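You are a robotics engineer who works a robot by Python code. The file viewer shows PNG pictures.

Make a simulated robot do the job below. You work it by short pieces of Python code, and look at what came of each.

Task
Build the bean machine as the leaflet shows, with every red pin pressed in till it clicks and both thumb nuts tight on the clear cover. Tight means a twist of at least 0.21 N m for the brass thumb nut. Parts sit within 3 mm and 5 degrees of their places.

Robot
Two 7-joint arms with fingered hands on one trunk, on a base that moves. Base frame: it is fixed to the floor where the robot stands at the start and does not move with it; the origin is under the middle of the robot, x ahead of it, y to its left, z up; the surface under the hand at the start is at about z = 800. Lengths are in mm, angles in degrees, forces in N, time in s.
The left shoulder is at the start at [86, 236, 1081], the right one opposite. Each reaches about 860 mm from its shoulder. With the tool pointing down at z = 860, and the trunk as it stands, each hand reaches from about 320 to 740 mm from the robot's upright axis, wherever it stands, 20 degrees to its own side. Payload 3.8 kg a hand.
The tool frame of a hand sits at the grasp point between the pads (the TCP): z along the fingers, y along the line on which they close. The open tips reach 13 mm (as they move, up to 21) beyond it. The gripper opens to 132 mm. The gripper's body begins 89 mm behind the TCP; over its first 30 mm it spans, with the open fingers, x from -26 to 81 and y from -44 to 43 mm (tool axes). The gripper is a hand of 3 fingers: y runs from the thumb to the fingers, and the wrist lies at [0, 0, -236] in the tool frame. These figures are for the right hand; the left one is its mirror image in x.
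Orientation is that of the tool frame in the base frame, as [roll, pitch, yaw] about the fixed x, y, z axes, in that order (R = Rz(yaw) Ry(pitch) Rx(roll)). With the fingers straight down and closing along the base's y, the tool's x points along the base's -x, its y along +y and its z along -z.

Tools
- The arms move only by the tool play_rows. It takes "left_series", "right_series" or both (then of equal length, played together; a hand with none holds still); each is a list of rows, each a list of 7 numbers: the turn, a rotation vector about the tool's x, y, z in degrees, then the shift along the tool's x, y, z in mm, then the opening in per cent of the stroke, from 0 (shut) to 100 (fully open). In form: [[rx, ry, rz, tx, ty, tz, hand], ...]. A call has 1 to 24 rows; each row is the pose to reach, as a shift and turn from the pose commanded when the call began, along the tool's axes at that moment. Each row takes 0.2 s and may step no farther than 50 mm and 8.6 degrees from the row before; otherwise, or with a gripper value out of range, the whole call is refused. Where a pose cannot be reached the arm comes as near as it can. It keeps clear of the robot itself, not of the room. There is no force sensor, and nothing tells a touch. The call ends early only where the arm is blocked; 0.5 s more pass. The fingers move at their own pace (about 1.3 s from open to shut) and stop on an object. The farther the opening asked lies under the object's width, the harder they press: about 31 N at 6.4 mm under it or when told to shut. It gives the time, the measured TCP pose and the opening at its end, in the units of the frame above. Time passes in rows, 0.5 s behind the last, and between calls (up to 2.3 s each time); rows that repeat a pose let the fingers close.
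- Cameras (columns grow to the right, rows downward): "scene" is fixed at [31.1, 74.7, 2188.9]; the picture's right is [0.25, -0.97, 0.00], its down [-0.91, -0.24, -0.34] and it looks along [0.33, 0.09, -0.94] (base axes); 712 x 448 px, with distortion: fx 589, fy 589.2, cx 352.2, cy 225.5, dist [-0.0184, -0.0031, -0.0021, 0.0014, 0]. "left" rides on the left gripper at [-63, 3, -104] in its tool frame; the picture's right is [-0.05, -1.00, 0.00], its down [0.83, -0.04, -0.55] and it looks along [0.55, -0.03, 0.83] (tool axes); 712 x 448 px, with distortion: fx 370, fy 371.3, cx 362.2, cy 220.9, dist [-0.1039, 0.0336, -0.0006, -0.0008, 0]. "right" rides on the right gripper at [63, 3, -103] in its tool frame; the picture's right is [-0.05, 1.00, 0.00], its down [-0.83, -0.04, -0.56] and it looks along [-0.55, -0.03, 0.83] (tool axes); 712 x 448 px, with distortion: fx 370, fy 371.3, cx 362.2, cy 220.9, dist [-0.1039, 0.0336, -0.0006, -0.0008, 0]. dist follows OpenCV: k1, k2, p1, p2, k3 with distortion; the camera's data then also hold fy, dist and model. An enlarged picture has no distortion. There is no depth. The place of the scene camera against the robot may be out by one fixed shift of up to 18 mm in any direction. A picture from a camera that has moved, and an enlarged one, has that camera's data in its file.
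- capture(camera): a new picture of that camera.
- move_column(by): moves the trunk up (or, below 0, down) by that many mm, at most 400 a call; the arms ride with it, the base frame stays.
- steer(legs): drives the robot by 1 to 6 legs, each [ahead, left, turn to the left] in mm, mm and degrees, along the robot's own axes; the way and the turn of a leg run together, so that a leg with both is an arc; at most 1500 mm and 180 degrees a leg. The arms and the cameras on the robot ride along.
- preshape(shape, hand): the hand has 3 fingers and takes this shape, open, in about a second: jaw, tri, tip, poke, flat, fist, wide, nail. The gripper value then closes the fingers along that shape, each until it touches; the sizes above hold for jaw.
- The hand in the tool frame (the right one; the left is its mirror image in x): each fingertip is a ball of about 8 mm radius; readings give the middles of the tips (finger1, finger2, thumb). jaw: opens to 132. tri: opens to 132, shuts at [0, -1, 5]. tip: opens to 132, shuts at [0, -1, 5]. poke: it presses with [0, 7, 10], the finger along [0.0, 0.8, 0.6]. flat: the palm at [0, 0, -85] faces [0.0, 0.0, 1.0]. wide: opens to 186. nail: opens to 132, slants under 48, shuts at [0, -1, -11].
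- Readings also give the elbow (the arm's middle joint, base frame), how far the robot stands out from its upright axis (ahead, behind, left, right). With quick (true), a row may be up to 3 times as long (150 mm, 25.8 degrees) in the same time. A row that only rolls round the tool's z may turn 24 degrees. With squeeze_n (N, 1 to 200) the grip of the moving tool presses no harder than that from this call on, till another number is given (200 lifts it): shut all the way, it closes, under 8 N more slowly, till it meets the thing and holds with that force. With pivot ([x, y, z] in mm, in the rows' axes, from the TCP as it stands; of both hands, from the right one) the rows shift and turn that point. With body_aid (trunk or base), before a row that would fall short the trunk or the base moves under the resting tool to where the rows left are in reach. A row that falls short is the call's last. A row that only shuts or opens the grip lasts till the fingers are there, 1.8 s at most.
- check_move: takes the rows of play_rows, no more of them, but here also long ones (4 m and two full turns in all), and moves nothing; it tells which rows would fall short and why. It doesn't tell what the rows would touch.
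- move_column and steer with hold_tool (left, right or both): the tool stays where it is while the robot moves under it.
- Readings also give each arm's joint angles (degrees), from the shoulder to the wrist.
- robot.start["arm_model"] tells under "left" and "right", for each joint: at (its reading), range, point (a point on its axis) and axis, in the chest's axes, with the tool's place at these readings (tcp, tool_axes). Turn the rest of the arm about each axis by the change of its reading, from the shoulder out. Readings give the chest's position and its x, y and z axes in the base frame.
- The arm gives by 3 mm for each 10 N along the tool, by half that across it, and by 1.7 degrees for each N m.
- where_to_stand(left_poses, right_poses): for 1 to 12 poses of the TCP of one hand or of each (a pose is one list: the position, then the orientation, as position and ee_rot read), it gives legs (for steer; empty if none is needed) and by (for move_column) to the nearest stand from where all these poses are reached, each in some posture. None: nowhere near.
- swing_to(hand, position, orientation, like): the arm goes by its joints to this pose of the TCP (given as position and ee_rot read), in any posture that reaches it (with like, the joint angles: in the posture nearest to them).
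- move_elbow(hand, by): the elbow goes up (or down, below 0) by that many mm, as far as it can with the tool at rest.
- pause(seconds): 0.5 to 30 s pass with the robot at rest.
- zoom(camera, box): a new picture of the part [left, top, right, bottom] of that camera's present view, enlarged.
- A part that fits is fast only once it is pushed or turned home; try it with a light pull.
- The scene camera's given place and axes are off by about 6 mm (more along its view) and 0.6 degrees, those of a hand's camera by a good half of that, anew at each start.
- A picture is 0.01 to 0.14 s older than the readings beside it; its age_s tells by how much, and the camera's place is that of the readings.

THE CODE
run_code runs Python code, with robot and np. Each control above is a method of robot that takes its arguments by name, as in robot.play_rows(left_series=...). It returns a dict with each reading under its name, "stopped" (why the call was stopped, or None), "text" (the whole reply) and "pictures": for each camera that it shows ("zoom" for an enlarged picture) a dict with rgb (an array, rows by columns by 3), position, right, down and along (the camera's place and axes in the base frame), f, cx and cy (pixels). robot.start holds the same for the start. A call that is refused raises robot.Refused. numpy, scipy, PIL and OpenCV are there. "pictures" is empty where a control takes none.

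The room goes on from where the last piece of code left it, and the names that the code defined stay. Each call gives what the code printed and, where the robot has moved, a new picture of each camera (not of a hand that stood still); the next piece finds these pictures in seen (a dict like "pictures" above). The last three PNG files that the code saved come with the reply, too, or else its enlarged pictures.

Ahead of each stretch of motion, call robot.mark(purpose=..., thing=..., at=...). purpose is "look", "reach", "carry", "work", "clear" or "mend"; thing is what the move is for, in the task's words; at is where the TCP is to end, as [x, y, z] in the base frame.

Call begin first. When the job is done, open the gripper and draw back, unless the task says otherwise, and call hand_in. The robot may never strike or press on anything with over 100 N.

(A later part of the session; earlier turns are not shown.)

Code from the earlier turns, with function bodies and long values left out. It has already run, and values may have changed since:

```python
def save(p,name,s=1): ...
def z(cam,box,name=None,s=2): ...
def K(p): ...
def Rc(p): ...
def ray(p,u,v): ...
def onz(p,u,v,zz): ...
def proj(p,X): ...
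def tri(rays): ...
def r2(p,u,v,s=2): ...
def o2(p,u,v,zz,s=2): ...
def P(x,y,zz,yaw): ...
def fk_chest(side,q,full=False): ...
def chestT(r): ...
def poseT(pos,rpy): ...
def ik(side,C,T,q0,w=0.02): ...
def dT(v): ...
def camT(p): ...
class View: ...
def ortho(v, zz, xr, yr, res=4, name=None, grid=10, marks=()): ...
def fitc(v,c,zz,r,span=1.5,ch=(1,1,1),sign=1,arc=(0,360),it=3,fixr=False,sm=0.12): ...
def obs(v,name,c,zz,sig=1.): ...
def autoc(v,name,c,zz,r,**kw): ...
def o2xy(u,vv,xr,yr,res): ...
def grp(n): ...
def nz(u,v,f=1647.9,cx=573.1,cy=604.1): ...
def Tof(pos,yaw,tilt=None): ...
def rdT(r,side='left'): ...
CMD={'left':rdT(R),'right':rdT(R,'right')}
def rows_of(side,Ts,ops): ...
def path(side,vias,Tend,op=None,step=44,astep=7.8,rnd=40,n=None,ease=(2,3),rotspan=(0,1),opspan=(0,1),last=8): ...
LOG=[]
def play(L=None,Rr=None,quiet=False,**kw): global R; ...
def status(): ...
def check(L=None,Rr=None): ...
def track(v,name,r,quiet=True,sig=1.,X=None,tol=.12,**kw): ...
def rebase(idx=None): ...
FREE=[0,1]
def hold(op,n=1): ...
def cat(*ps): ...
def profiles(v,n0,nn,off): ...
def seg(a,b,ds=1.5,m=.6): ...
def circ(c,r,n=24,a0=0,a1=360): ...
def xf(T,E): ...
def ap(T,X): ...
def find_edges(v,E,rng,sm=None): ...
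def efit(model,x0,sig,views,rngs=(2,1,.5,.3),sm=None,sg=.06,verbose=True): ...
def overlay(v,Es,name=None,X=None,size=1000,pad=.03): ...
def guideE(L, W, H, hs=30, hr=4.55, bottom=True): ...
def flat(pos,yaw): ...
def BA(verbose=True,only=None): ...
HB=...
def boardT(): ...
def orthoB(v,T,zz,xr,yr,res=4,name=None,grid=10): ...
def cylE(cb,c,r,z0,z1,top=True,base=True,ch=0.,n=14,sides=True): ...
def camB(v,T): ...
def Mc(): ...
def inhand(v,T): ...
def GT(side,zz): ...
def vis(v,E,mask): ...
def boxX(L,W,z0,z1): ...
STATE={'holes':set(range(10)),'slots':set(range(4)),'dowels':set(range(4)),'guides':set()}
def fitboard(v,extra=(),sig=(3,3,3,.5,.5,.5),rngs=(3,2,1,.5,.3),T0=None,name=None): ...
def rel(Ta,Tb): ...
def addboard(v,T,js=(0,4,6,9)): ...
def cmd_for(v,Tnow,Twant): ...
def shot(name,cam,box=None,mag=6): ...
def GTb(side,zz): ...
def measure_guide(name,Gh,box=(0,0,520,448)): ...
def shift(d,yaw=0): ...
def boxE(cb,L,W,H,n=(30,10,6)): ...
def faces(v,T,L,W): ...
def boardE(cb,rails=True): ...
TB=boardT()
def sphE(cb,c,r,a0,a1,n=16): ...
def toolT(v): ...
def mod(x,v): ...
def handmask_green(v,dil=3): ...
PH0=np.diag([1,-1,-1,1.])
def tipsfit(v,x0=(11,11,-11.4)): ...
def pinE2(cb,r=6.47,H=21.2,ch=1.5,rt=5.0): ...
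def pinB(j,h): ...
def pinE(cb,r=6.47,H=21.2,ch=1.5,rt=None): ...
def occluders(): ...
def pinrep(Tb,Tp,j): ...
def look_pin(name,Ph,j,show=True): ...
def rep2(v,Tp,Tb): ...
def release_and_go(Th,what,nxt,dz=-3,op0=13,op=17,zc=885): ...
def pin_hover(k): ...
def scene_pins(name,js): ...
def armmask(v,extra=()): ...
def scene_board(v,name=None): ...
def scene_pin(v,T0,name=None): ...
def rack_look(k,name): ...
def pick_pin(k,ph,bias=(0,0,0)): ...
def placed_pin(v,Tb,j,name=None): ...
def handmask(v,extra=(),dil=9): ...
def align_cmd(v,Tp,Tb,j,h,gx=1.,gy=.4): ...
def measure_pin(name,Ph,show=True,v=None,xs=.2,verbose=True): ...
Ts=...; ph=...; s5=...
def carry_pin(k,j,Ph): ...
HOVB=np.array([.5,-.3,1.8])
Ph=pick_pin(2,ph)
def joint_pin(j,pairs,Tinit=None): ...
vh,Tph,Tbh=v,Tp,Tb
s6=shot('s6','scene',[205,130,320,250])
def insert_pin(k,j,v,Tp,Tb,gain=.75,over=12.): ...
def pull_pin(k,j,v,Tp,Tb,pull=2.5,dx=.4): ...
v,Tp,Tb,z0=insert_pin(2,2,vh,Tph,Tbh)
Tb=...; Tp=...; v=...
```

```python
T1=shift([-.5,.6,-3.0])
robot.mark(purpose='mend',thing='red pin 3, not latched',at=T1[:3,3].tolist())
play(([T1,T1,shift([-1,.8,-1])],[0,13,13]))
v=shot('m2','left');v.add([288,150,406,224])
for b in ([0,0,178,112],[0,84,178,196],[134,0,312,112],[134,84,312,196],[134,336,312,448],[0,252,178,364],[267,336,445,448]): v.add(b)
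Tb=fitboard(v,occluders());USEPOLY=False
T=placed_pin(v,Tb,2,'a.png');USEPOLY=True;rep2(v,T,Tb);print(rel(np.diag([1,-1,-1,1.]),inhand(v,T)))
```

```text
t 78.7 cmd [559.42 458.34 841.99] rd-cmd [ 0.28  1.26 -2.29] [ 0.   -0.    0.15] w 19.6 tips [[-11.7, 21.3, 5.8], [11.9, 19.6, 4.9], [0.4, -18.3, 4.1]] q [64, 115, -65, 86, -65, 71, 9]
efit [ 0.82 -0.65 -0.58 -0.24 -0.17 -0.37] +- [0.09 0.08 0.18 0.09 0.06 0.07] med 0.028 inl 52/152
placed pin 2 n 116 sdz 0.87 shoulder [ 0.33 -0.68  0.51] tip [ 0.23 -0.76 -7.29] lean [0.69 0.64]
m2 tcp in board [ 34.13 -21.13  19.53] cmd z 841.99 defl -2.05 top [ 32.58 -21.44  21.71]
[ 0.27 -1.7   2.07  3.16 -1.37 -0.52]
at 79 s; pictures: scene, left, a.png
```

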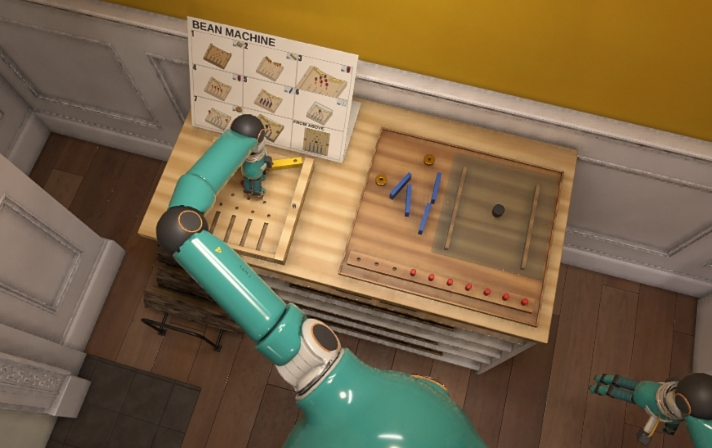

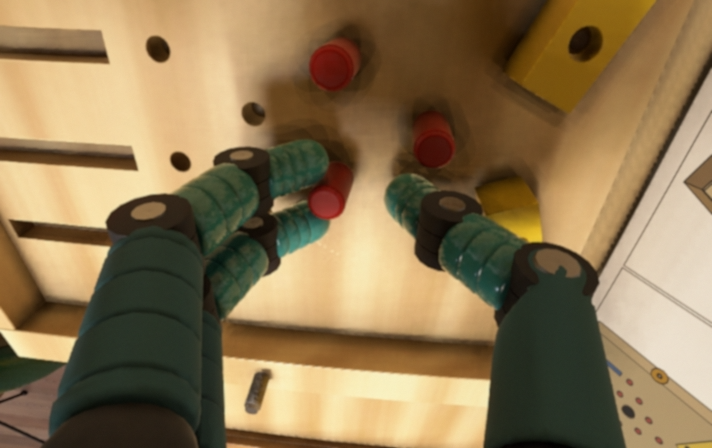

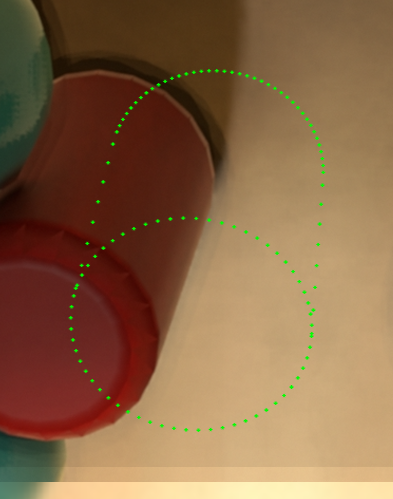

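```python
s7=shot('s7','scene',[175,125,325,270])
def scene_board(v,name=None,rngs=(2.5,1.5,1,.6),sig=(3,3,1)):
    E=boardE(camB(v,TB));E=E[vis(v,xf(TB,E),armmask(v,occluders()))]
    x,sd=efit(lambda x,v:xf(TB@dT([x[0],x[1],0,0,0,x[2]]),E),np.zeros(3),sig,[v],rngs=rngs,sg=.1);T=TB@dT([x[0],x[1],0,0,0,x[2]])
    if name: overlay(v,[xf(T,E)],name,pad=.005,size=1200)
    return T
Ts=scene_board(s7,'b.png',rngs=(7,5,3,2,1,.6),sig=(8,8,3))
Tb=fitboard(v,occluders(),T0=Ts,name='c.png')
T0=Tb@pinB(2,2)@dT([0,-3,0,8,0,0]);E=pinE(camB(v,T0));E=E[vis(v,xf(T0,E),handmask_green(v))]
x,sd=efit(lambda x,v:xf(T0@dT(x),E),np.zeros(6),[4,4,3,8,8,.01],[v],rngs=(4,3,2,1.5,1,.6,.4,.3),sg=.04);T=T0@dT(x)
overlay(v,[xf(T,E)],'a.png',size=600);pinrep(Tb,T,2);rep2(v,T,Tb);print(rel(np.diag([1,-1,-1,1.]),inhand(v,T)))
```

```text
efit [-4.95  0.23 -0.37] +- [0.02 0.02 0.01] med 0.039 inl 360/411
efit [ 0.26 -0.78 -0.34 -0.18 -0.32  0.06] +- [0.06 0.04 0.11 0.06 0.04 0.03] med 0.034 inl 113/154
efit [-0.7   1.58  2.02 -4.54 -0.7   0.  ] +- [0.14 0.07 0.24 0.13 0.16 0.01] med 0.032 inl 94/110
shoulder [-0.44  0.44  4.26] tip [ 0.03  0.35 -3.53] lean [-3.46  0.7 ]
m2 tcp in board [ 39.68 -21.22  19.19] cmd z 841.99 defl -2.4 top [ 30.28 -20.3   25.42]
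[-1.06 -9.81  5.55  7.47 -1.36 -0.54]
at 79 s; pictures: b.png, c.png, a.png
```

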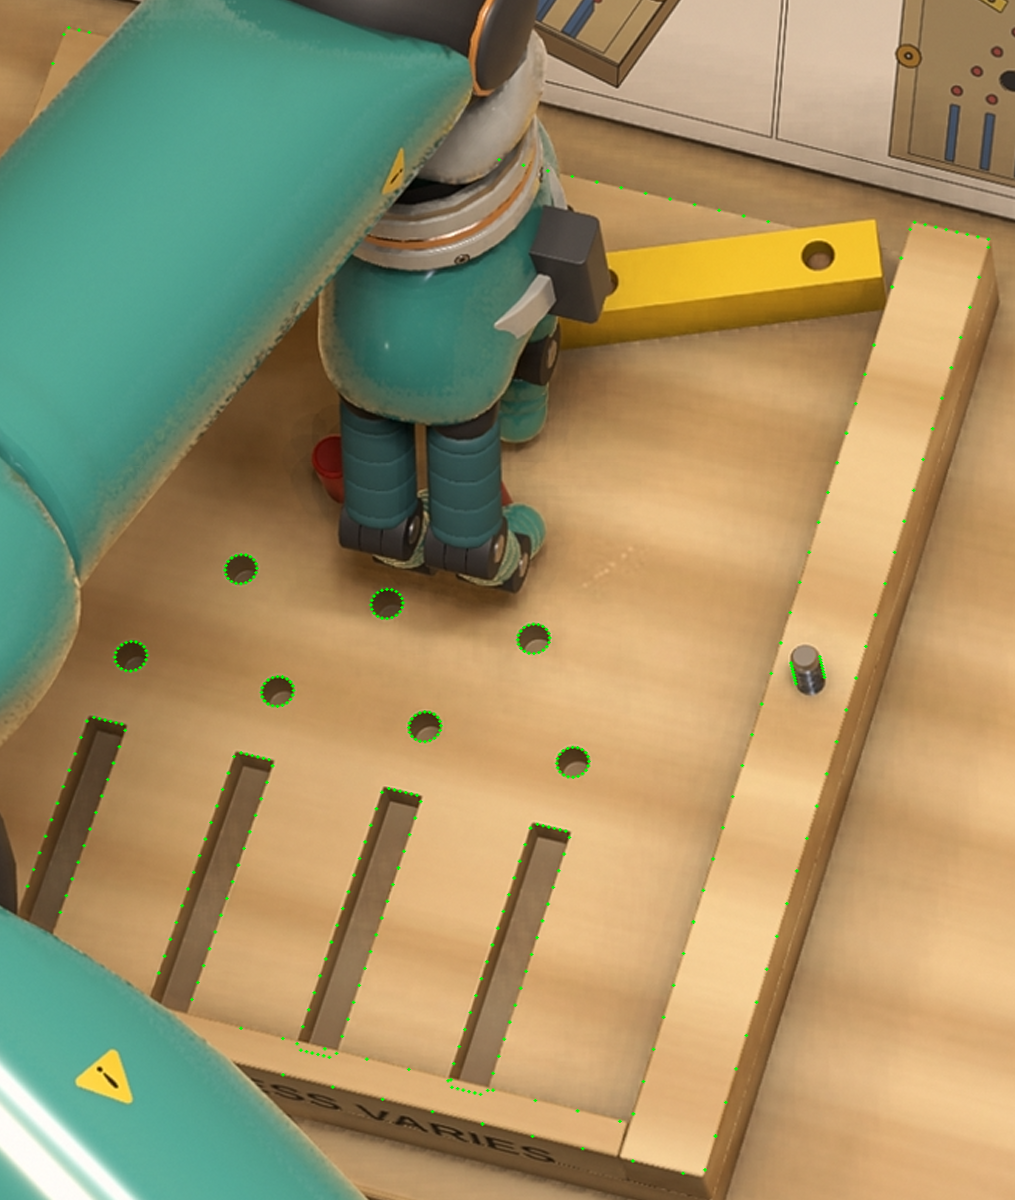

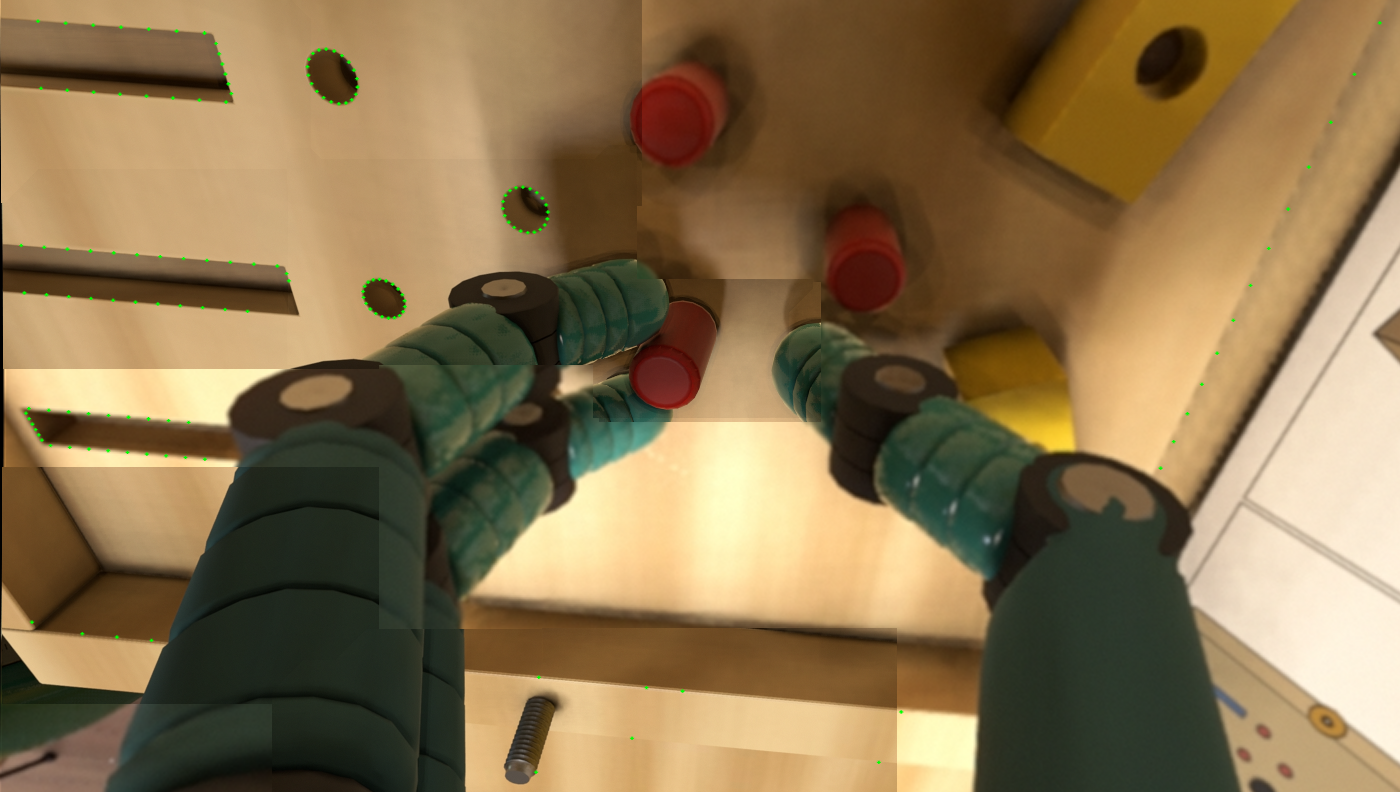

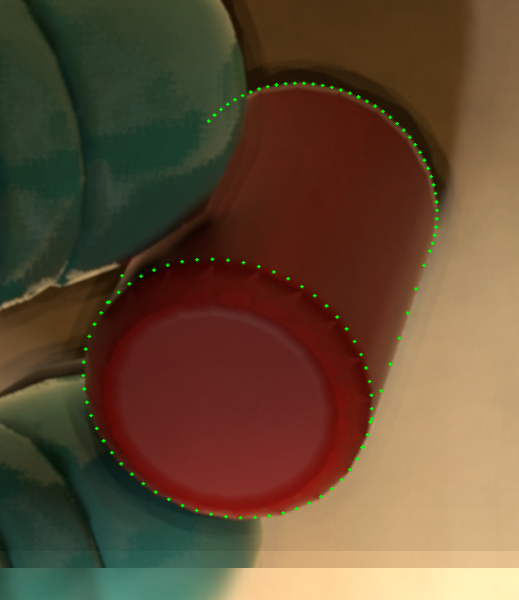

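```python
TB=Ts.copy()
ph=ap(inhand(v,T),[0,0,-8]);print(ph)
Tg=CMD['left']@dT([ph[0]-.1,ph[1]-2.8,ph[2]-5.0,0,0,0])
robot.mark(purpose='mend',thing='grip red pin 3 anew',at=Tg[:3,3].tolist())
GOP=3.0
play(([Tg,Tg,Tg],[13,8,GOP]),squeeze_n=14)
PH0[:3,3]=[.1,3.2,-3.2]
v,Tp,Tb=look_pin('m2b',PH0@dT([0,0,0,4,0,0]),2);rep2(v,Tp,Tb)
```

```text
[-0.86  8.77  2.38]
t 80.4 cmd [553.62 459.19 844.99] rd-cmd [ 1.68 -1.09 -1.29] [ 0.   -0.    0.15] w 10.4 tips [[-12.4, 10.1, 3.7], [12.3, 11.0, 3.4], [0.5, -9.2, 1.5]] q [64, 116, -65, 88, -64, 70, 9]
pin in hand [-0.22 -3.57  2.36  5.42 -1.   -0.08] score 1.81
efit [-0.06 -1.05 -1.03 -0.13 -0.11 -0.01] +- [0.04 0.03 0.04 0.05 0.02 0.02] med 0.025 inl 159/180
shoulder [-0.22  0.21  3.9 ] tip [ 0.01  0.15 -3.9 ] lean [-1.65  0.47]
m2b tcp in board [ 34.58 -20.78  22.5 ] cmd z 844.99 defl -2.09 top [ 31.17 -20.61  25.09]
at 80 s; pictures: scene, left, a.png
```

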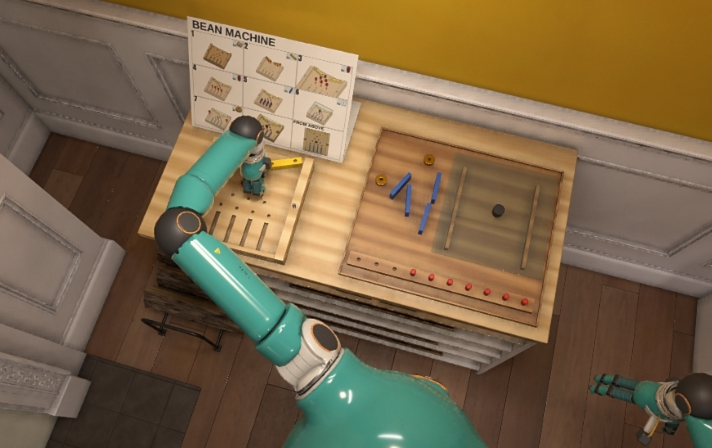

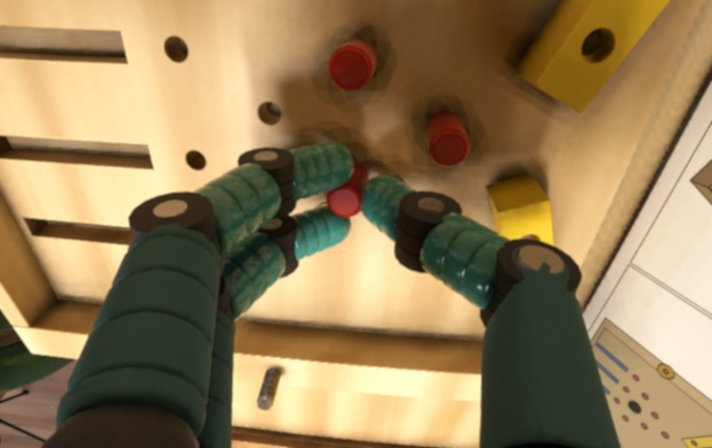

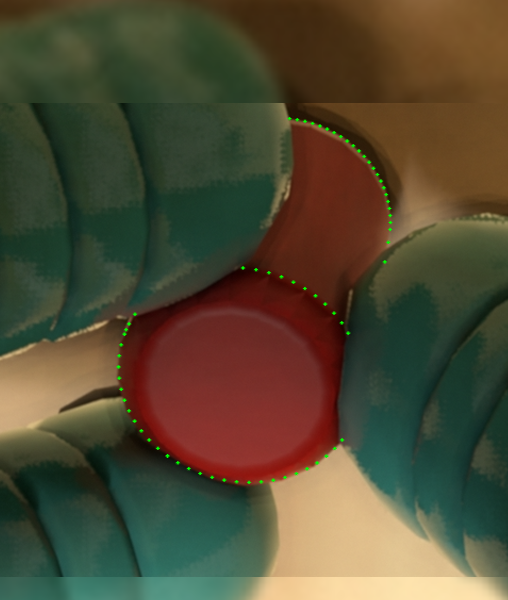

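```python
Ph=inhand(v,Tp);Tn=shift([.3,-.2,-16.5])
robot.mark(purpose='work',thing='press red pin 3 till it clicks',at=Tn[:3,3].tolist())
play(path('left',[],Tn,n=5,ease=(0,1)))
v,Tp,Tb=look_pin('m2c',Ph@dT([0,0,1.5,0,0,0]),2);rep2(v,Tp,Tb)
```

```text
t 81.9 cmd [553.92 458.99 828.49] rd-cmd [ 2.28 -1.09  7.71] [ 0.11 -0.4   0.24] w 7.3 tips [[-12.4, 7.7, 3.7], [11.4, 8.3, 3.1], [0.2, -6.8, 0.7]] q [63, 115, -65, 87, -64, 69, 10]
pin in hand [-0.34 -5.48  6.35  4.31 -2.43 -0.2 ] score 1.81
efit [-0.65 -1.3   0.46 -0.29 -0.23  0.09] +- [0.04 0.03 0.06 0.05 0.02 0.02] med 0.034 inl 158/186
shoulder [ 0.17 -0.21  0.28] tip [ 0.3  -0.42 -7.52] lean [-0.92  1.53]
m2c tcp in board [ 36.93 -20.84  14.8 ] cmd z 828.49 defl 6.7 top [ 31.83 -20.65  21.47]
at 82 s; pictures: scene, left, a.png
```

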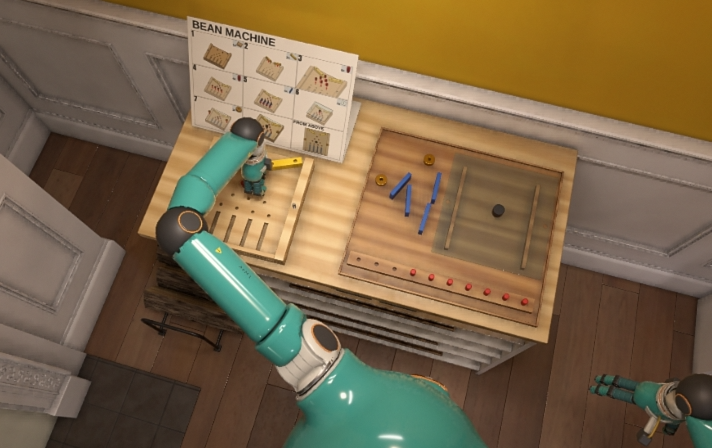

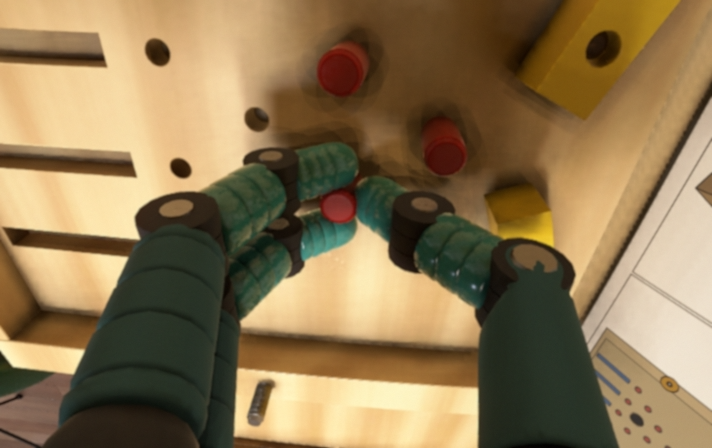

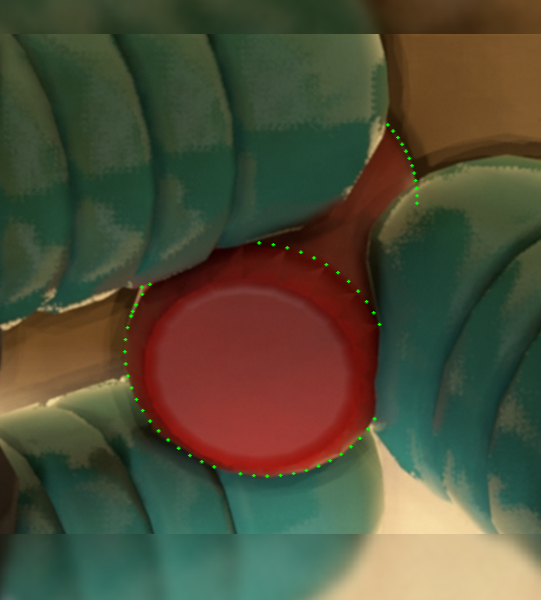

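```python
v,Tp,Tb,ok=pull_pin(2,2,v,Tp,Tb,pull=6.0,dx=.8)
```

```text
t 83.1 cmd [554.72 458.99 844.3 ] rd-cmd [ 1.18 -0.89 -4.3 ] [-0.2  -0.    0.05] w 5.3 tips [[-12.2, 8.9, 5.2], [11.4, 8.4, 4.0], [-0.1, -6.9, 1.1]] q [63, 116, -65, 87, -64, 70, 9]
pin in hand [-0.31 -5.54  3.45  6.93 -2.19 -0.18] score 1.66
efit [ 0.12 -0.05 -1.12 -0.12 -0.2   0.02] +- [0.04 0.03 0.05 0.05 0.03 0.02] med 0.033 inl 160/189
shoulder [-0.23  0.23  1.82] tip [ 0.2   0.01 -5.96] lean [-3.17  1.63]
u2 tcp in board [ 35.9  -20.41  19.17] cmd z 844.3 defl -4.72 top [ 30.6  -20.17  22.98]
CAME OUT
at 83 s; pictures: scene, left, a.png
```

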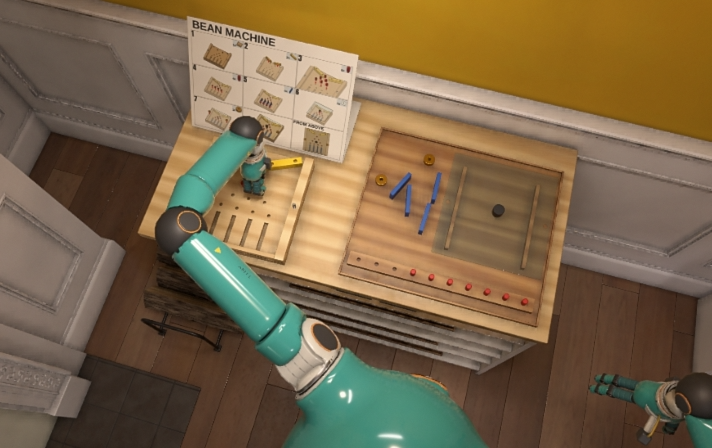

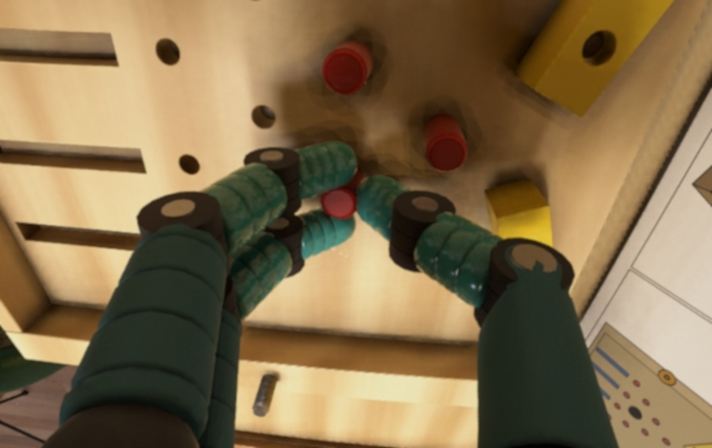

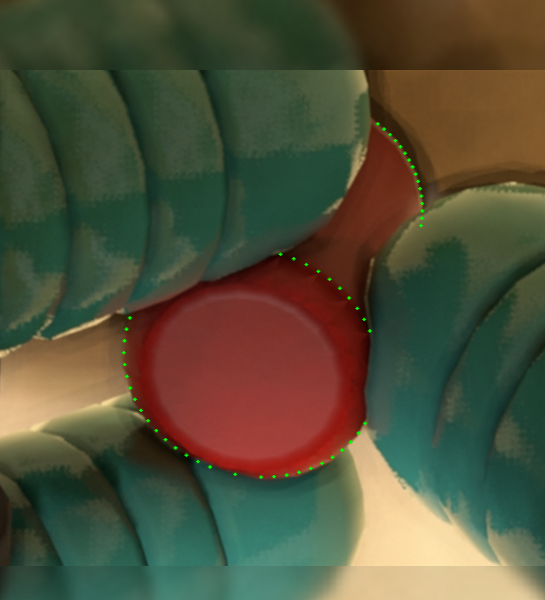

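```python
Tn=shift([0,0,7.5])
robot.mark(purpose='mend',thing='lift red pin 3 clear',at=Tn[:3,3].tolist())
play(path('left',[],Tn,n=3,ease=(0,1)))
v,Tp,Tb=look_pin('m2d',inhand(v,Tp),2);rep2(v,Tp,Tb)
```

```text
t 84.2 cmd [554.72 458.99 851.8 ] rd-cmd [-0.12 -0.29 -1.3 ] [-0.1  -0.    0.15] w 3.6 tips [[-12.2, 8.9, 5.2], [12.5, 8.7, 4.0], [0.0, -8.6, 3.2]] q [64, 117, -64, 88, -64, 71, 9]
pin in hand [-0.26 -5.1   4.02  1.93 -1.31 -0.11] score 1.87
efit [-0.84 -0.99  0.93  0.15 -0.09  0.04] +- [0.03 0.03 0.04 0.04 0.02 0.02] med 0.026 inl 182/199
shoulder [-2.86  0.56 12.25] tip [-3.11  0.44  4.45] lean [1.8  0.85]
m2d tcp in board [ 34.63 -20.32  29.09] cmd z 851.8 defl -2.31 top [ 29.8  -20.13  33.44]
at 84 s; pictures: scene, left, a.png
```

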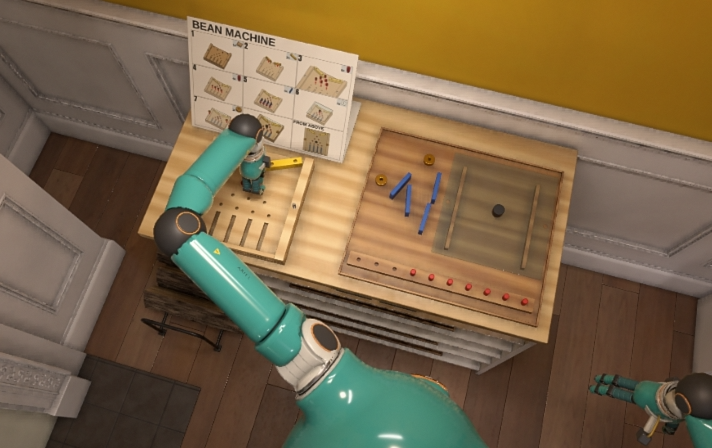

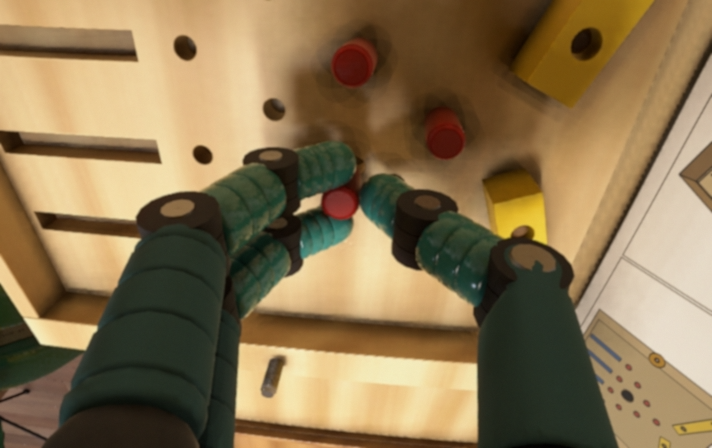

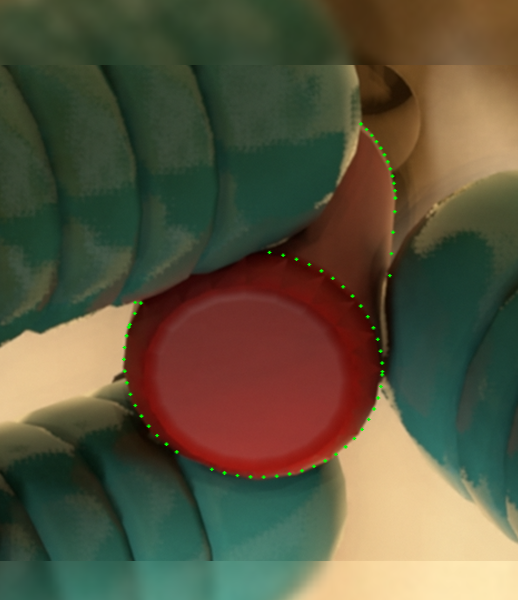

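```python
Tn=shift([2.3,-.4,-1.5])
robot.mark(purpose='mend',thing='red pin 3 over its hole',at=Tn[:3,3].tolist())
play(([Tn,Tn],[0,0]),squeeze_n=10)
v,Tp,Tb=look_pin('m2e',inhand(v,Tp),2);rep2(v,Tp,Tb)
```

```text
t 85.0 cmd [557.02 458.59 850.3 ] rd-cmd [ 1.88  0.21 -1.6 ] [-0.1  -0.    0.15] w 2.5 tips [[-11.8, 7.9, 5.1], [12.2, 8.7, 4.0], [-0.5, -8.2, 2.7]] q [64, 116, -64, 87, -64, 72, 9]
pin in hand [-0.17 -4.8   3.77  3.09 -0.98 -0.1 ] score 1.81
efit [ 0.36 -0.69  0.46 -0.2  -0.19  0.06] +- [0.03 0.03 0.05 0.05 0.02 0.02] med 0.033 inl 170/195
shoulder [ 1.43 -0.27 10.27] tip [ 1.33 -0.31  2.48] lean [0.76 0.28]
m2e tcp in board [ 38.24 -21.25  27.38] cmd z 850.3 defl -2.51 top [ 33.71 -21.16  31.47]
at 85 s; pictures: scene, left, a.png
```

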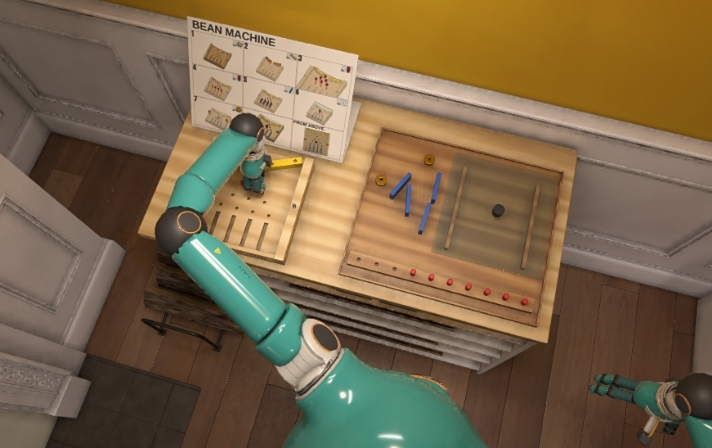

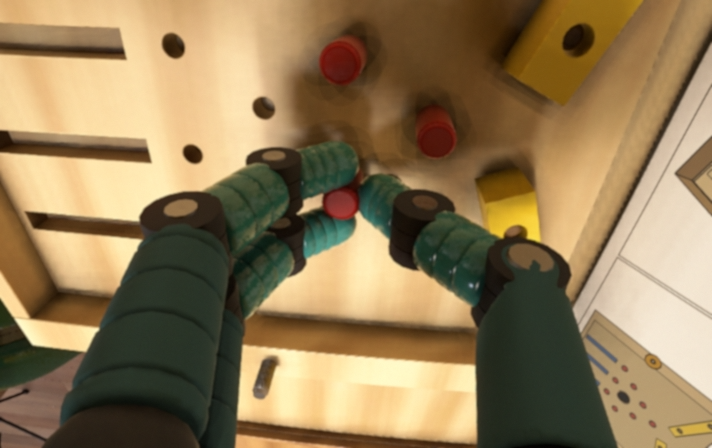

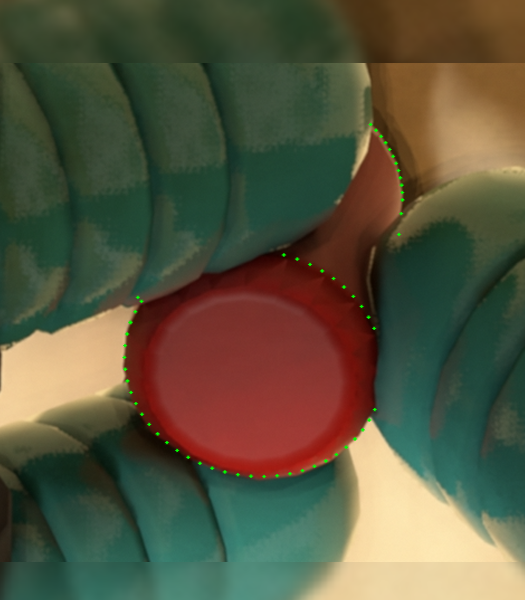

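```python
v,Tp,Tb,z0=insert_pin(2,2,v,Tp,Tb,gain=.7)
if z0: v,Tp,Tb,ok=pull_pin(2,2,v,Tp,Tb,pull=6.0,dx=.4)
```

```text
t 86.1 cmd [556.07 458.79 841.52] rd-cmd [ 0.73 -0.09  1.78] [ 0.   -0.1   0.24] w 2.5 tips [[-11.8, 7.9, 5.1], [12.2, 8.7, 4.0], [0.5, -6.4, 3.7]] q [63, 116, -64, 87, -64, 71, 9]
pin in hand [-0.35 -4.92  4.66  3.61 -2.07 -0.16] score 1.89
efit [ 0.41  0.3  -1.12  0.07 -0.15 -0.12] +- [0.03 0.03 0.04 0.04 0.02 0.02] med 0.021 inl 161/175
shoulder [0.09 0.39 6.01] tip [ 0.08  0.18 -1.79] lean [0.07 1.59]
i2 tcp in board [ 36.72 -20.29  22.24] cmd z 841.52 defl 1.12 top [ 32.11 -20.02  27.2 ]
t 87.2 cmd [556.07 458.79 828.02] rd-cmd [ 2.23 -0.39  8.18] [ 0.21 -0.4   0.24] w 2.9 tips [[-11.8, 8.0, 3.8], [11.6, 6.2, 4.0], [0.2, -6.5, 1.6]] q [63, 115, -65, 87, -64, 69, 10]
pin in hand [-0.3  -5.26  6.4   2.66 -2.15 -0.17] score 1.88
efit [ 0.11 -0.45 -0.21  0.09 -0.13  0.02] +- [0.05 0.03 0.06 0.07 0.03 0.03] med 0.018 inl 121/137
shoulder [ 0.2  -0.15  0.37] tip [ 0.09 -0.36 -7.42] lean [0.75 1.54]
j2 tcp in board [ 37.35 -20.75  14.86] cmd z 828.02 defl 7.24 top [ 32.47 -20.58  21.56]
t 88.2 cmd [556.47 458.79 844.36] rd-cmd [ 0.43  0.01 -3.56] [ 0.   -0.    0.05] w 1.1 tips [[-12.1, 7.8, 5.0], [11.6, 7.0, 5.4], [0.8, -6.4, 3.2]] q [63, 116, -64, 87, -64, 70, 9]
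pin in hand [-0.2  -5.41  3.86  4.88 -1.43 -0.12] score 1.76
efit [-0.28  0.55  1.   -0.02 -0.13  0.04] +- [0.03 0.03 0.04 0.03 0.02 0.02] med 0.022 inl 166/179
shoulder [-0.07  0.15  1.86] tip [ 0.08  0.01 -5.93] lean [-1.1   0.98]
u2 tcp in board [ 36.67 -20.62  18.84] cmd z 844.36 defl -5.12 top [ 31.52 -20.49  23.06]
CAME OUT
at 88 s; pictures: scene, left, a.png
```

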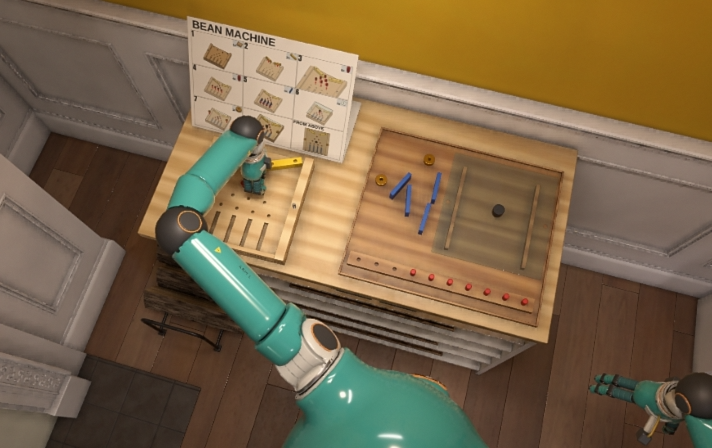

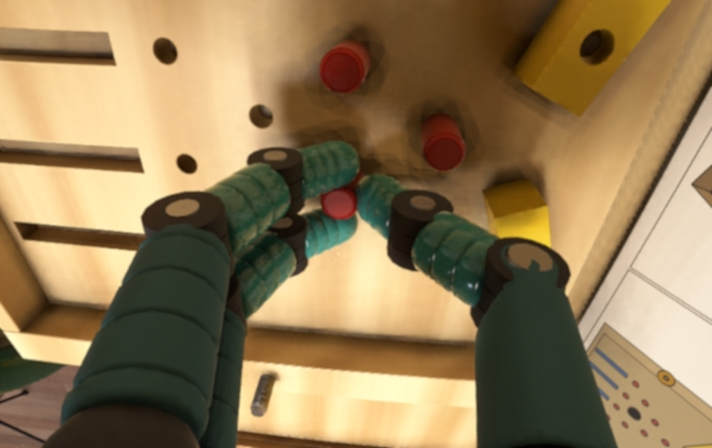

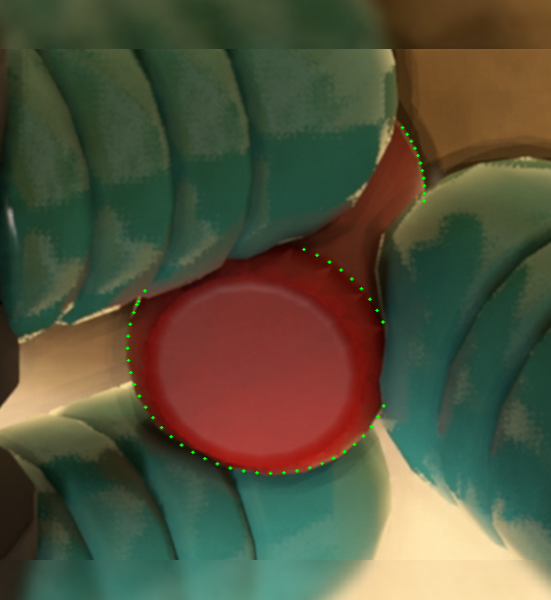

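```python
Tn=shift([.3,0,6.5])
robot.mark(purpose='mend',thing='lift red pin 3 clear',at=Tn[:3,3].tolist())
play(path('left',[],Tn,n=3,ease=(0,1)))
v,Tp,Tb=look_pin('m2f',inhand(v,Tp),2);rep2(v,Tp,Tb)
```

```text
t 89.3 cmd [556.77 458.79 850.86] rd-cmd [ 1.03  0.11 -0.56] [ 0.   -0.    0.15] w 1.3 tips [[-12.1, 7.8, 5.0], [11.7, 7.3, 4.2], [0.8, -6.4, 3.2]] q [63, 116, -63, 87, -64, 72, 9]
pin in hand [-0.42 -5.21  4.72  2.29 -2.46 -0.18] score 1.87
efit [-0.36  0.22 -0.49 -0.05 -0.17 -0.  ] +- [0.03 0.02 0.05 0.06 0.03 0.02] med 0.027 inl 166/195
shoulder [ 0.49  0.11 13.17] tip [ 0.3  -0.15  5.37] lean [1.44 1.9 ]
m2f tcp in board [ 37.92 -20.51  29.29] cmd z 850.86 defl -1.17 top [ 33.02 -20.18  34.35]
at 89 s; pictures: scene, left, a.png
```

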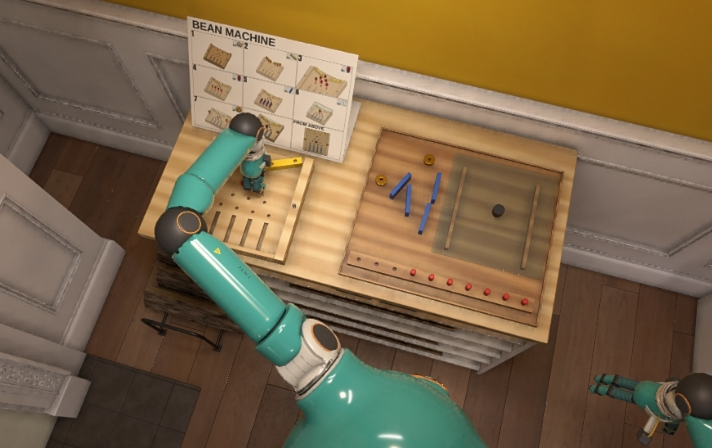

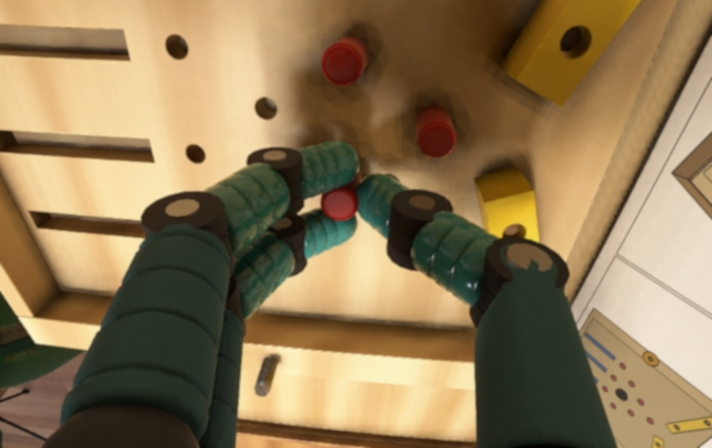

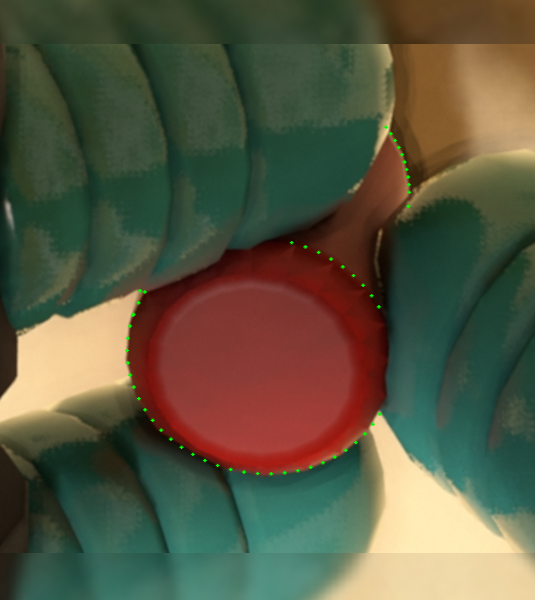

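```python
v,Tp,Tb,z0=insert_pin(2,2,v,Tp,Tb,gain=.7,over=11)
if z0: v,Tp,Tb,ok=pull_pin(2,2,v,Tp,Tb,pull=2.0,dx=.5)
def update_board(name):
    global TB,sv
    sv=shot(name,'scene',[185,130,320,268]);T=scene_board(sv,rngs=(5,3,2,1,.6),sig=(5,5,2));print('board moved',rel(TB,T)[[0,1,5]]);TB=T
if z0 and ok:
    STATE['holes']-={2};STATE['pins'].add(2)
    release_and_go(pin_hover(3),'red pin 3','red pin 4',dz=-2.5,zc=890)
    v,ph,x=rack_look(3,'k3');update_board('s8')
```

```text
t 90.4 cmd [556.53 458.84 839.19] rd-cmd [ 0.97 -0.54  1.81] [ 0.2  -0.1   0.14] w 1.4 tips [[-12.1, 7.8, 5.0], [11.8, 7.5, 3.8], [0.8, -6.4, 3.2]] q [62, 116, -64, 87, -64, 70, 9]
pin in hand [-0.52 -5.35  5.46  4.22 -3.48 -0.24] score 1.90
efit [ 0.36 -0.34 -0.3  -0.02 -0.15  0.  ] +- [0.03 0.02 0.04 0.04 0.02 0.02] med 0.027 inl 166/189
shoulder [0.25 0.15 5.26] tip [ 0.33 -0.24 -2.53] lean [-0.62  2.87]
i2 tcp in board [ 37.01 -20.2   20.64] cmd z 839.19 defl 1.85 top [ 32.02 -19.79  26.43]
t 91.6 cmd [556.53 458.84 826.69] rd-cmd [ 0.97 -0.64  8.51] [ 0.21 -0.3   0.34] w 1.7 tips [[-12.5, 7.0, 5.1], [11.8, 7.5, 3.8], [0.8, -6.4, 3.2]] q [62, 115, -64, 87, -64, 69, 10]
pin in hand [-0.3  -5.44  6.81  2.84 -2.19 -0.16] score 1.85
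efit [-0.03  0.11 -0.77 -0.11 -0.15  0.06] +- [0.04 0.03 0.06 0.06 0.03 0.03] med 0.032 inl 154/179
shoulder [ 0.24 -0.11  0.35] tip [ 0.16 -0.3  -7.45] lean [0.59 1.36]
j2 tcp in board [ 37.48 -20.76  14.42] cmd z 826.69 defl 8.13 top [ 32.46 -20.61  21.54]
t 92.7 cmd [557.03 458.84 839.92] rd-cmd [ 0.07 -1.54 -2.82] [-0.1  -0.    0.15] w 0.0 tips [[-11.7, 7.5, 5.2], [12.3, 7.1, 4.4], [0.8, -6.4, 3.2]] q [62, 116, -64, 87, -64, 70, 9]
pin in hand [-0.21 -5.43  4.59  4.17 -1.73 -0.13] score 1.84
efit [ 0.17 -0.4   0.86 -0.06 -0.12 -0.05] +- [0.04 0.03 0.05 0.04 0.02 0.02] med 0.023 inl 160/177
shoulder [ 0.08 -0.08  0.44] tip [ 0.14 -0.26 -7.35] lean [-0.41  1.27]
u2 tcp in board [ 37.05 -20.75  16.7 ] cmd z 839.92 defl -2.82 top [ 31.93 -20.61  21.64]
HOLDS
t 97.4 cmd [434.89  34.72 858.74] rd-cmd [ 2.31 -1.12 -1.94] [-0.1  0.3 -0. ] w 21.4 tips [[-12.7, 19.9, 6.3], [12.0, 19.0, 4.4], [0.1, -19.8, 3.9]] q [90, 70, -54, 129, -89, 96, 100]
efit [ 0.63  0.09 -0.02 -0.03  0.04  0.  ] +- [0.02 0.12 0.24 0.14 0.1  0.01] med 0.030 inl 110/116
rack pin in hand [-0.83  2.9  14.39]
efit [ 0.03  0.07 -0.01] +- [0.02 0.02 0.01] med 0.052 inl 352/449
board moved [ 0.03  0.07 -0.01]
at 97 s; pictures: scene, left, a.png, c.png
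```

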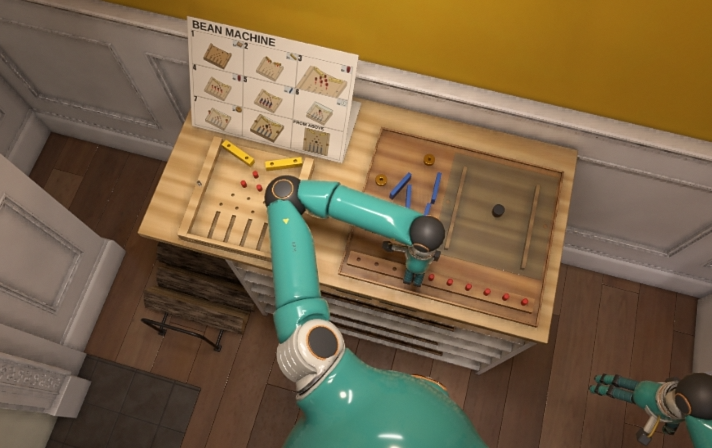

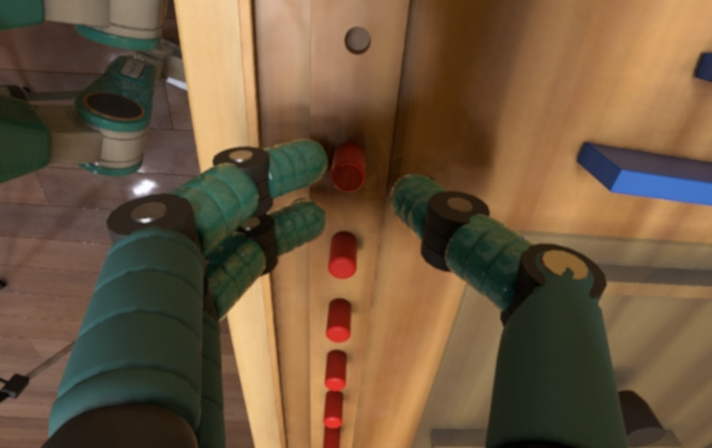

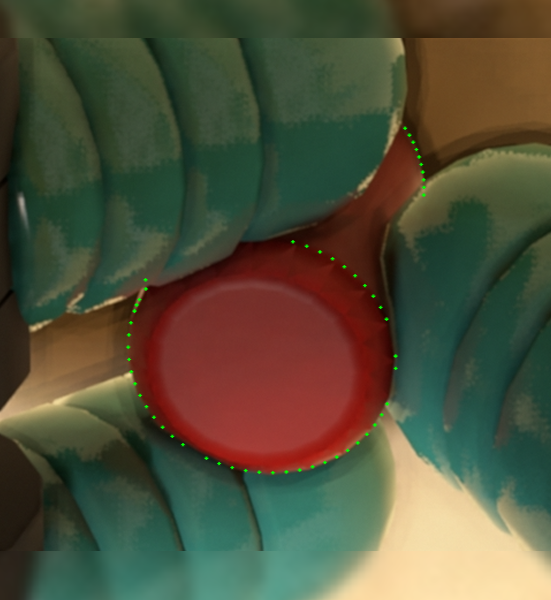

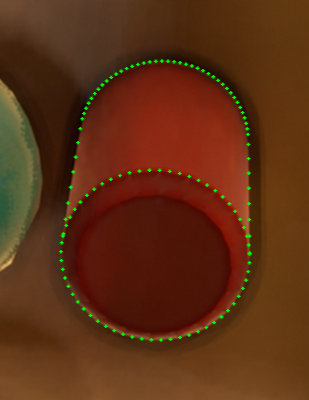

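```python
PGRIP=np.array([0.2,3.2,-3.6]);HOVB=np.array([.4,-.4,2.0])
def leans(Tb,Tp,j):
    D=np.linalg.inv(Tb)@Tp;return np.degrees(D[:2,2]),(ap(D,[0,0,-28])-HB[j])[:2]
def do_pin(k,j,ph):
    Ph=pick_pin(k,ph)
    e=rel(np.diag([1,-1,-1,1.]),Ph)
    if abs(e[3])>5 or abs(e[4])>3 or e[2]<1.5: print('CHECK GRIP');return None
    v,Tp,Tb=carry_pin(k,j,Ph);ln,off=leans(Tb,Tp,j)
    if np.abs(ln).max()>6 or np.linalg.norm(off)>4: print('CHECK HOVER');return None
    if abs(ln[0])>2.2 or abs(ln[1])>2.5 or np.linalg.norm(off)>1.7:
        play(path('left',[],align_cmd(v,Tp,Tb,j,10.3,gy=.7),n=2,ease=(0,0)))
        v,Tp,Tb=look_pin('hb%d'%k,inhand(v,Tp),j)
    v,Tp,Tb,z0=insert_pin(k,j,v,Tp,Tb,gain=.7,over=11.5)
    if not z0: return None
    v,Tp,Tb,ok=pull_pin(k,j,v,Tp,Tb,pull=2.6,dx=.6)
    if ok: STATE['holes']-={j};STATE['pins'].add(j)
    return ok
def next_pin(k):
    release_and_go(pin_hover(k),'red pin %d'%k,'red pin %d'%(k+1),dz=-2.8,zc=890)
    v,ph,x=rack_look(k,'k%d'%k);update_board('sb%d'%k);return ph
ok=do_pin(3,3,ph)
if ok: ph=next_pin(4)
```

```text
t 100.0 cmd [435.17  35.76 840.75] rd-cmd [-0.07 -0.66 -0.05] [-0.1  0.3 -0. ] w 3.7 tips [[-11.8, 5.8, 4.0], [11.7, 9.9, 4.7], [-0.1, -9.4, 3.5]] q [88, 70, -55, 129, -92, 94, 99]
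pin in hand [ 0.43 -2.79  4.41  1.39  2.06  0.02] score 1.65
t 103.7 cmd [522.01 520.76 850.12] rd-cmd [ 0.29 -1.56 -1.92] [ 0.1  -0.1   0.02] w 1.5 tips [[-11.7, 5.0, 5.3], [11.7, 9.9, 4.7], [-0.1, -9.4, 3.5]] q [66, 122, -76, 85, -58, 67, -3]
pin in hand [ 0.15 -3.76  3.99  4.65  0.53  0.06] score 1.00
efit [-0.68  0.45  0.27  0.13 -0.08  0.02] +- [0.02 0.03 0.03 0.03 0.02 0.02] med 0.035 inl 170/195
shoulder [ 0.26 -1.44 10.34] tip [ 0.39 -1.3   2.54] lean [-0.96 -1.07]
h3 tcp in board [ 3.4  40.35 27.31] cmd z 850.12 defl -2.4 top [-0.09 40.16 31.53]
t 104.8 cmd [521.75 521.7  841.28] rd-cmd [ 0.15 -2.    1.72] [ 0.1  -0.2   0.22] w 2.0 tips [[-12.2, 3.2, 3.1], [11.7, 9.9, 4.7], [0.2, -8.5, 3.9]] q [66, 121, -76, 85, -58, 66, -3]
pin in hand [ 0.66 -4.08  4.64  7.38  3.43  0.37] score 1.70
efit [-0.46  0.49 -0.16  0.02 -0.06  0.04] +- [0.03 0.03 0.03 0.03 0.02 0.02] med 0.035 inl 174/191
shoulder [ 0.82 -0.5   5.92] tip [ 1.34  0.04 -1.85] lean [-3.87 -3.97]
i3 tcp in board [ 3.17 40.74 22.14] cmd z 841.28 defl 1.26 top [-0.61 40.03 27.02]
t 105.8 cmd [521.75 521.7  828.28] rd-cmd [ 2.45 -1.4   5.52] [ 0.1  -0.4   0.22] w 2.3 tips [[-12.2, 0.8, 2.5], [11.8, 8.4, 4.9], [-0.3, -7.2, 1.8]] q [65, 120, -77, 84, -58, 65, -3]
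pin in hand [ 0.45 -5.22  7.54  3.73  1.37  0.16] score 1.68
efit [-0.58 -0.16 -0.34  0.06  0.01  0.04] +- [0.02 0.03 0.03 0.04 0.02 0.02] med 0.033 inl 166/176
shoulder [-0.06 -0.23  0.3 ] tip [-0.    0.02 -7.5 ] lean [-0.44 -1.87]
j3 tcp in board [ 4.55 41.6  13.67] cmd z 828.28 defl 5.79 top [-0.23 41.07 21.49]
t 106.8 cmd [522.35 521.7  839.77] rd-cmd [ 0.55 -1.3  -3.07] [-0.1  -0.2   0.12] w 1.4 tips [[-11.9, 2.2, 3.4], [11.8, 8.4, 4.9], [-0.3, -7.2, 1.8]] q [65, 121, -77, 84, -58, 65, -3]
pin in hand [ 0.2  -5.52  6.08  6.74  0.65  0.1 ] score 1.64
efit [-0.79 -0.89 -0.99  0.13 -0.01  0.02] +- [0.03 0.04 0.03 0.04 0.02 0.02] med 0.030 inl 134/143
shoulder [-0.04 -0.12  0.61] tip [ 0.39  0.02 -7.18] lean [-3.17 -1.01]
u3 tcp in board [ 3.91 41.75 15.36] cmd z 839.77 defl -4.01 top [-1.22 41.51 21.77]
HOLDS
t 112.0 cmd [434.27 -10.27 858.74] rd-cmd [ 0.43 -0.73 -0.84] [-0.1 -0.   0.2] w 20.4 tips [[-11.0, 18.3, 4.4], [11.9, 19.4, 4.8], [-0.1, -19.9, 4.8]] q [93, 61, -56, 124, -91, 98, 103]
efit [ 0.03  0.35 -0.77  0.03  0.01  0.  ] +- [0.02 0.14 0.3  0.14 0.1  0.01] med 0.038 inl 101/116
rack pin in hand [ 0.96  2.65 16.72]
efit [0.01 0.01 0.  ] +- [0.02 0.02 0.01] med 0.052 inl 379/483
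board moved [0.01 0.01 0.  ]
at 112 s; pictures: scene, left, a.png, c.png
```

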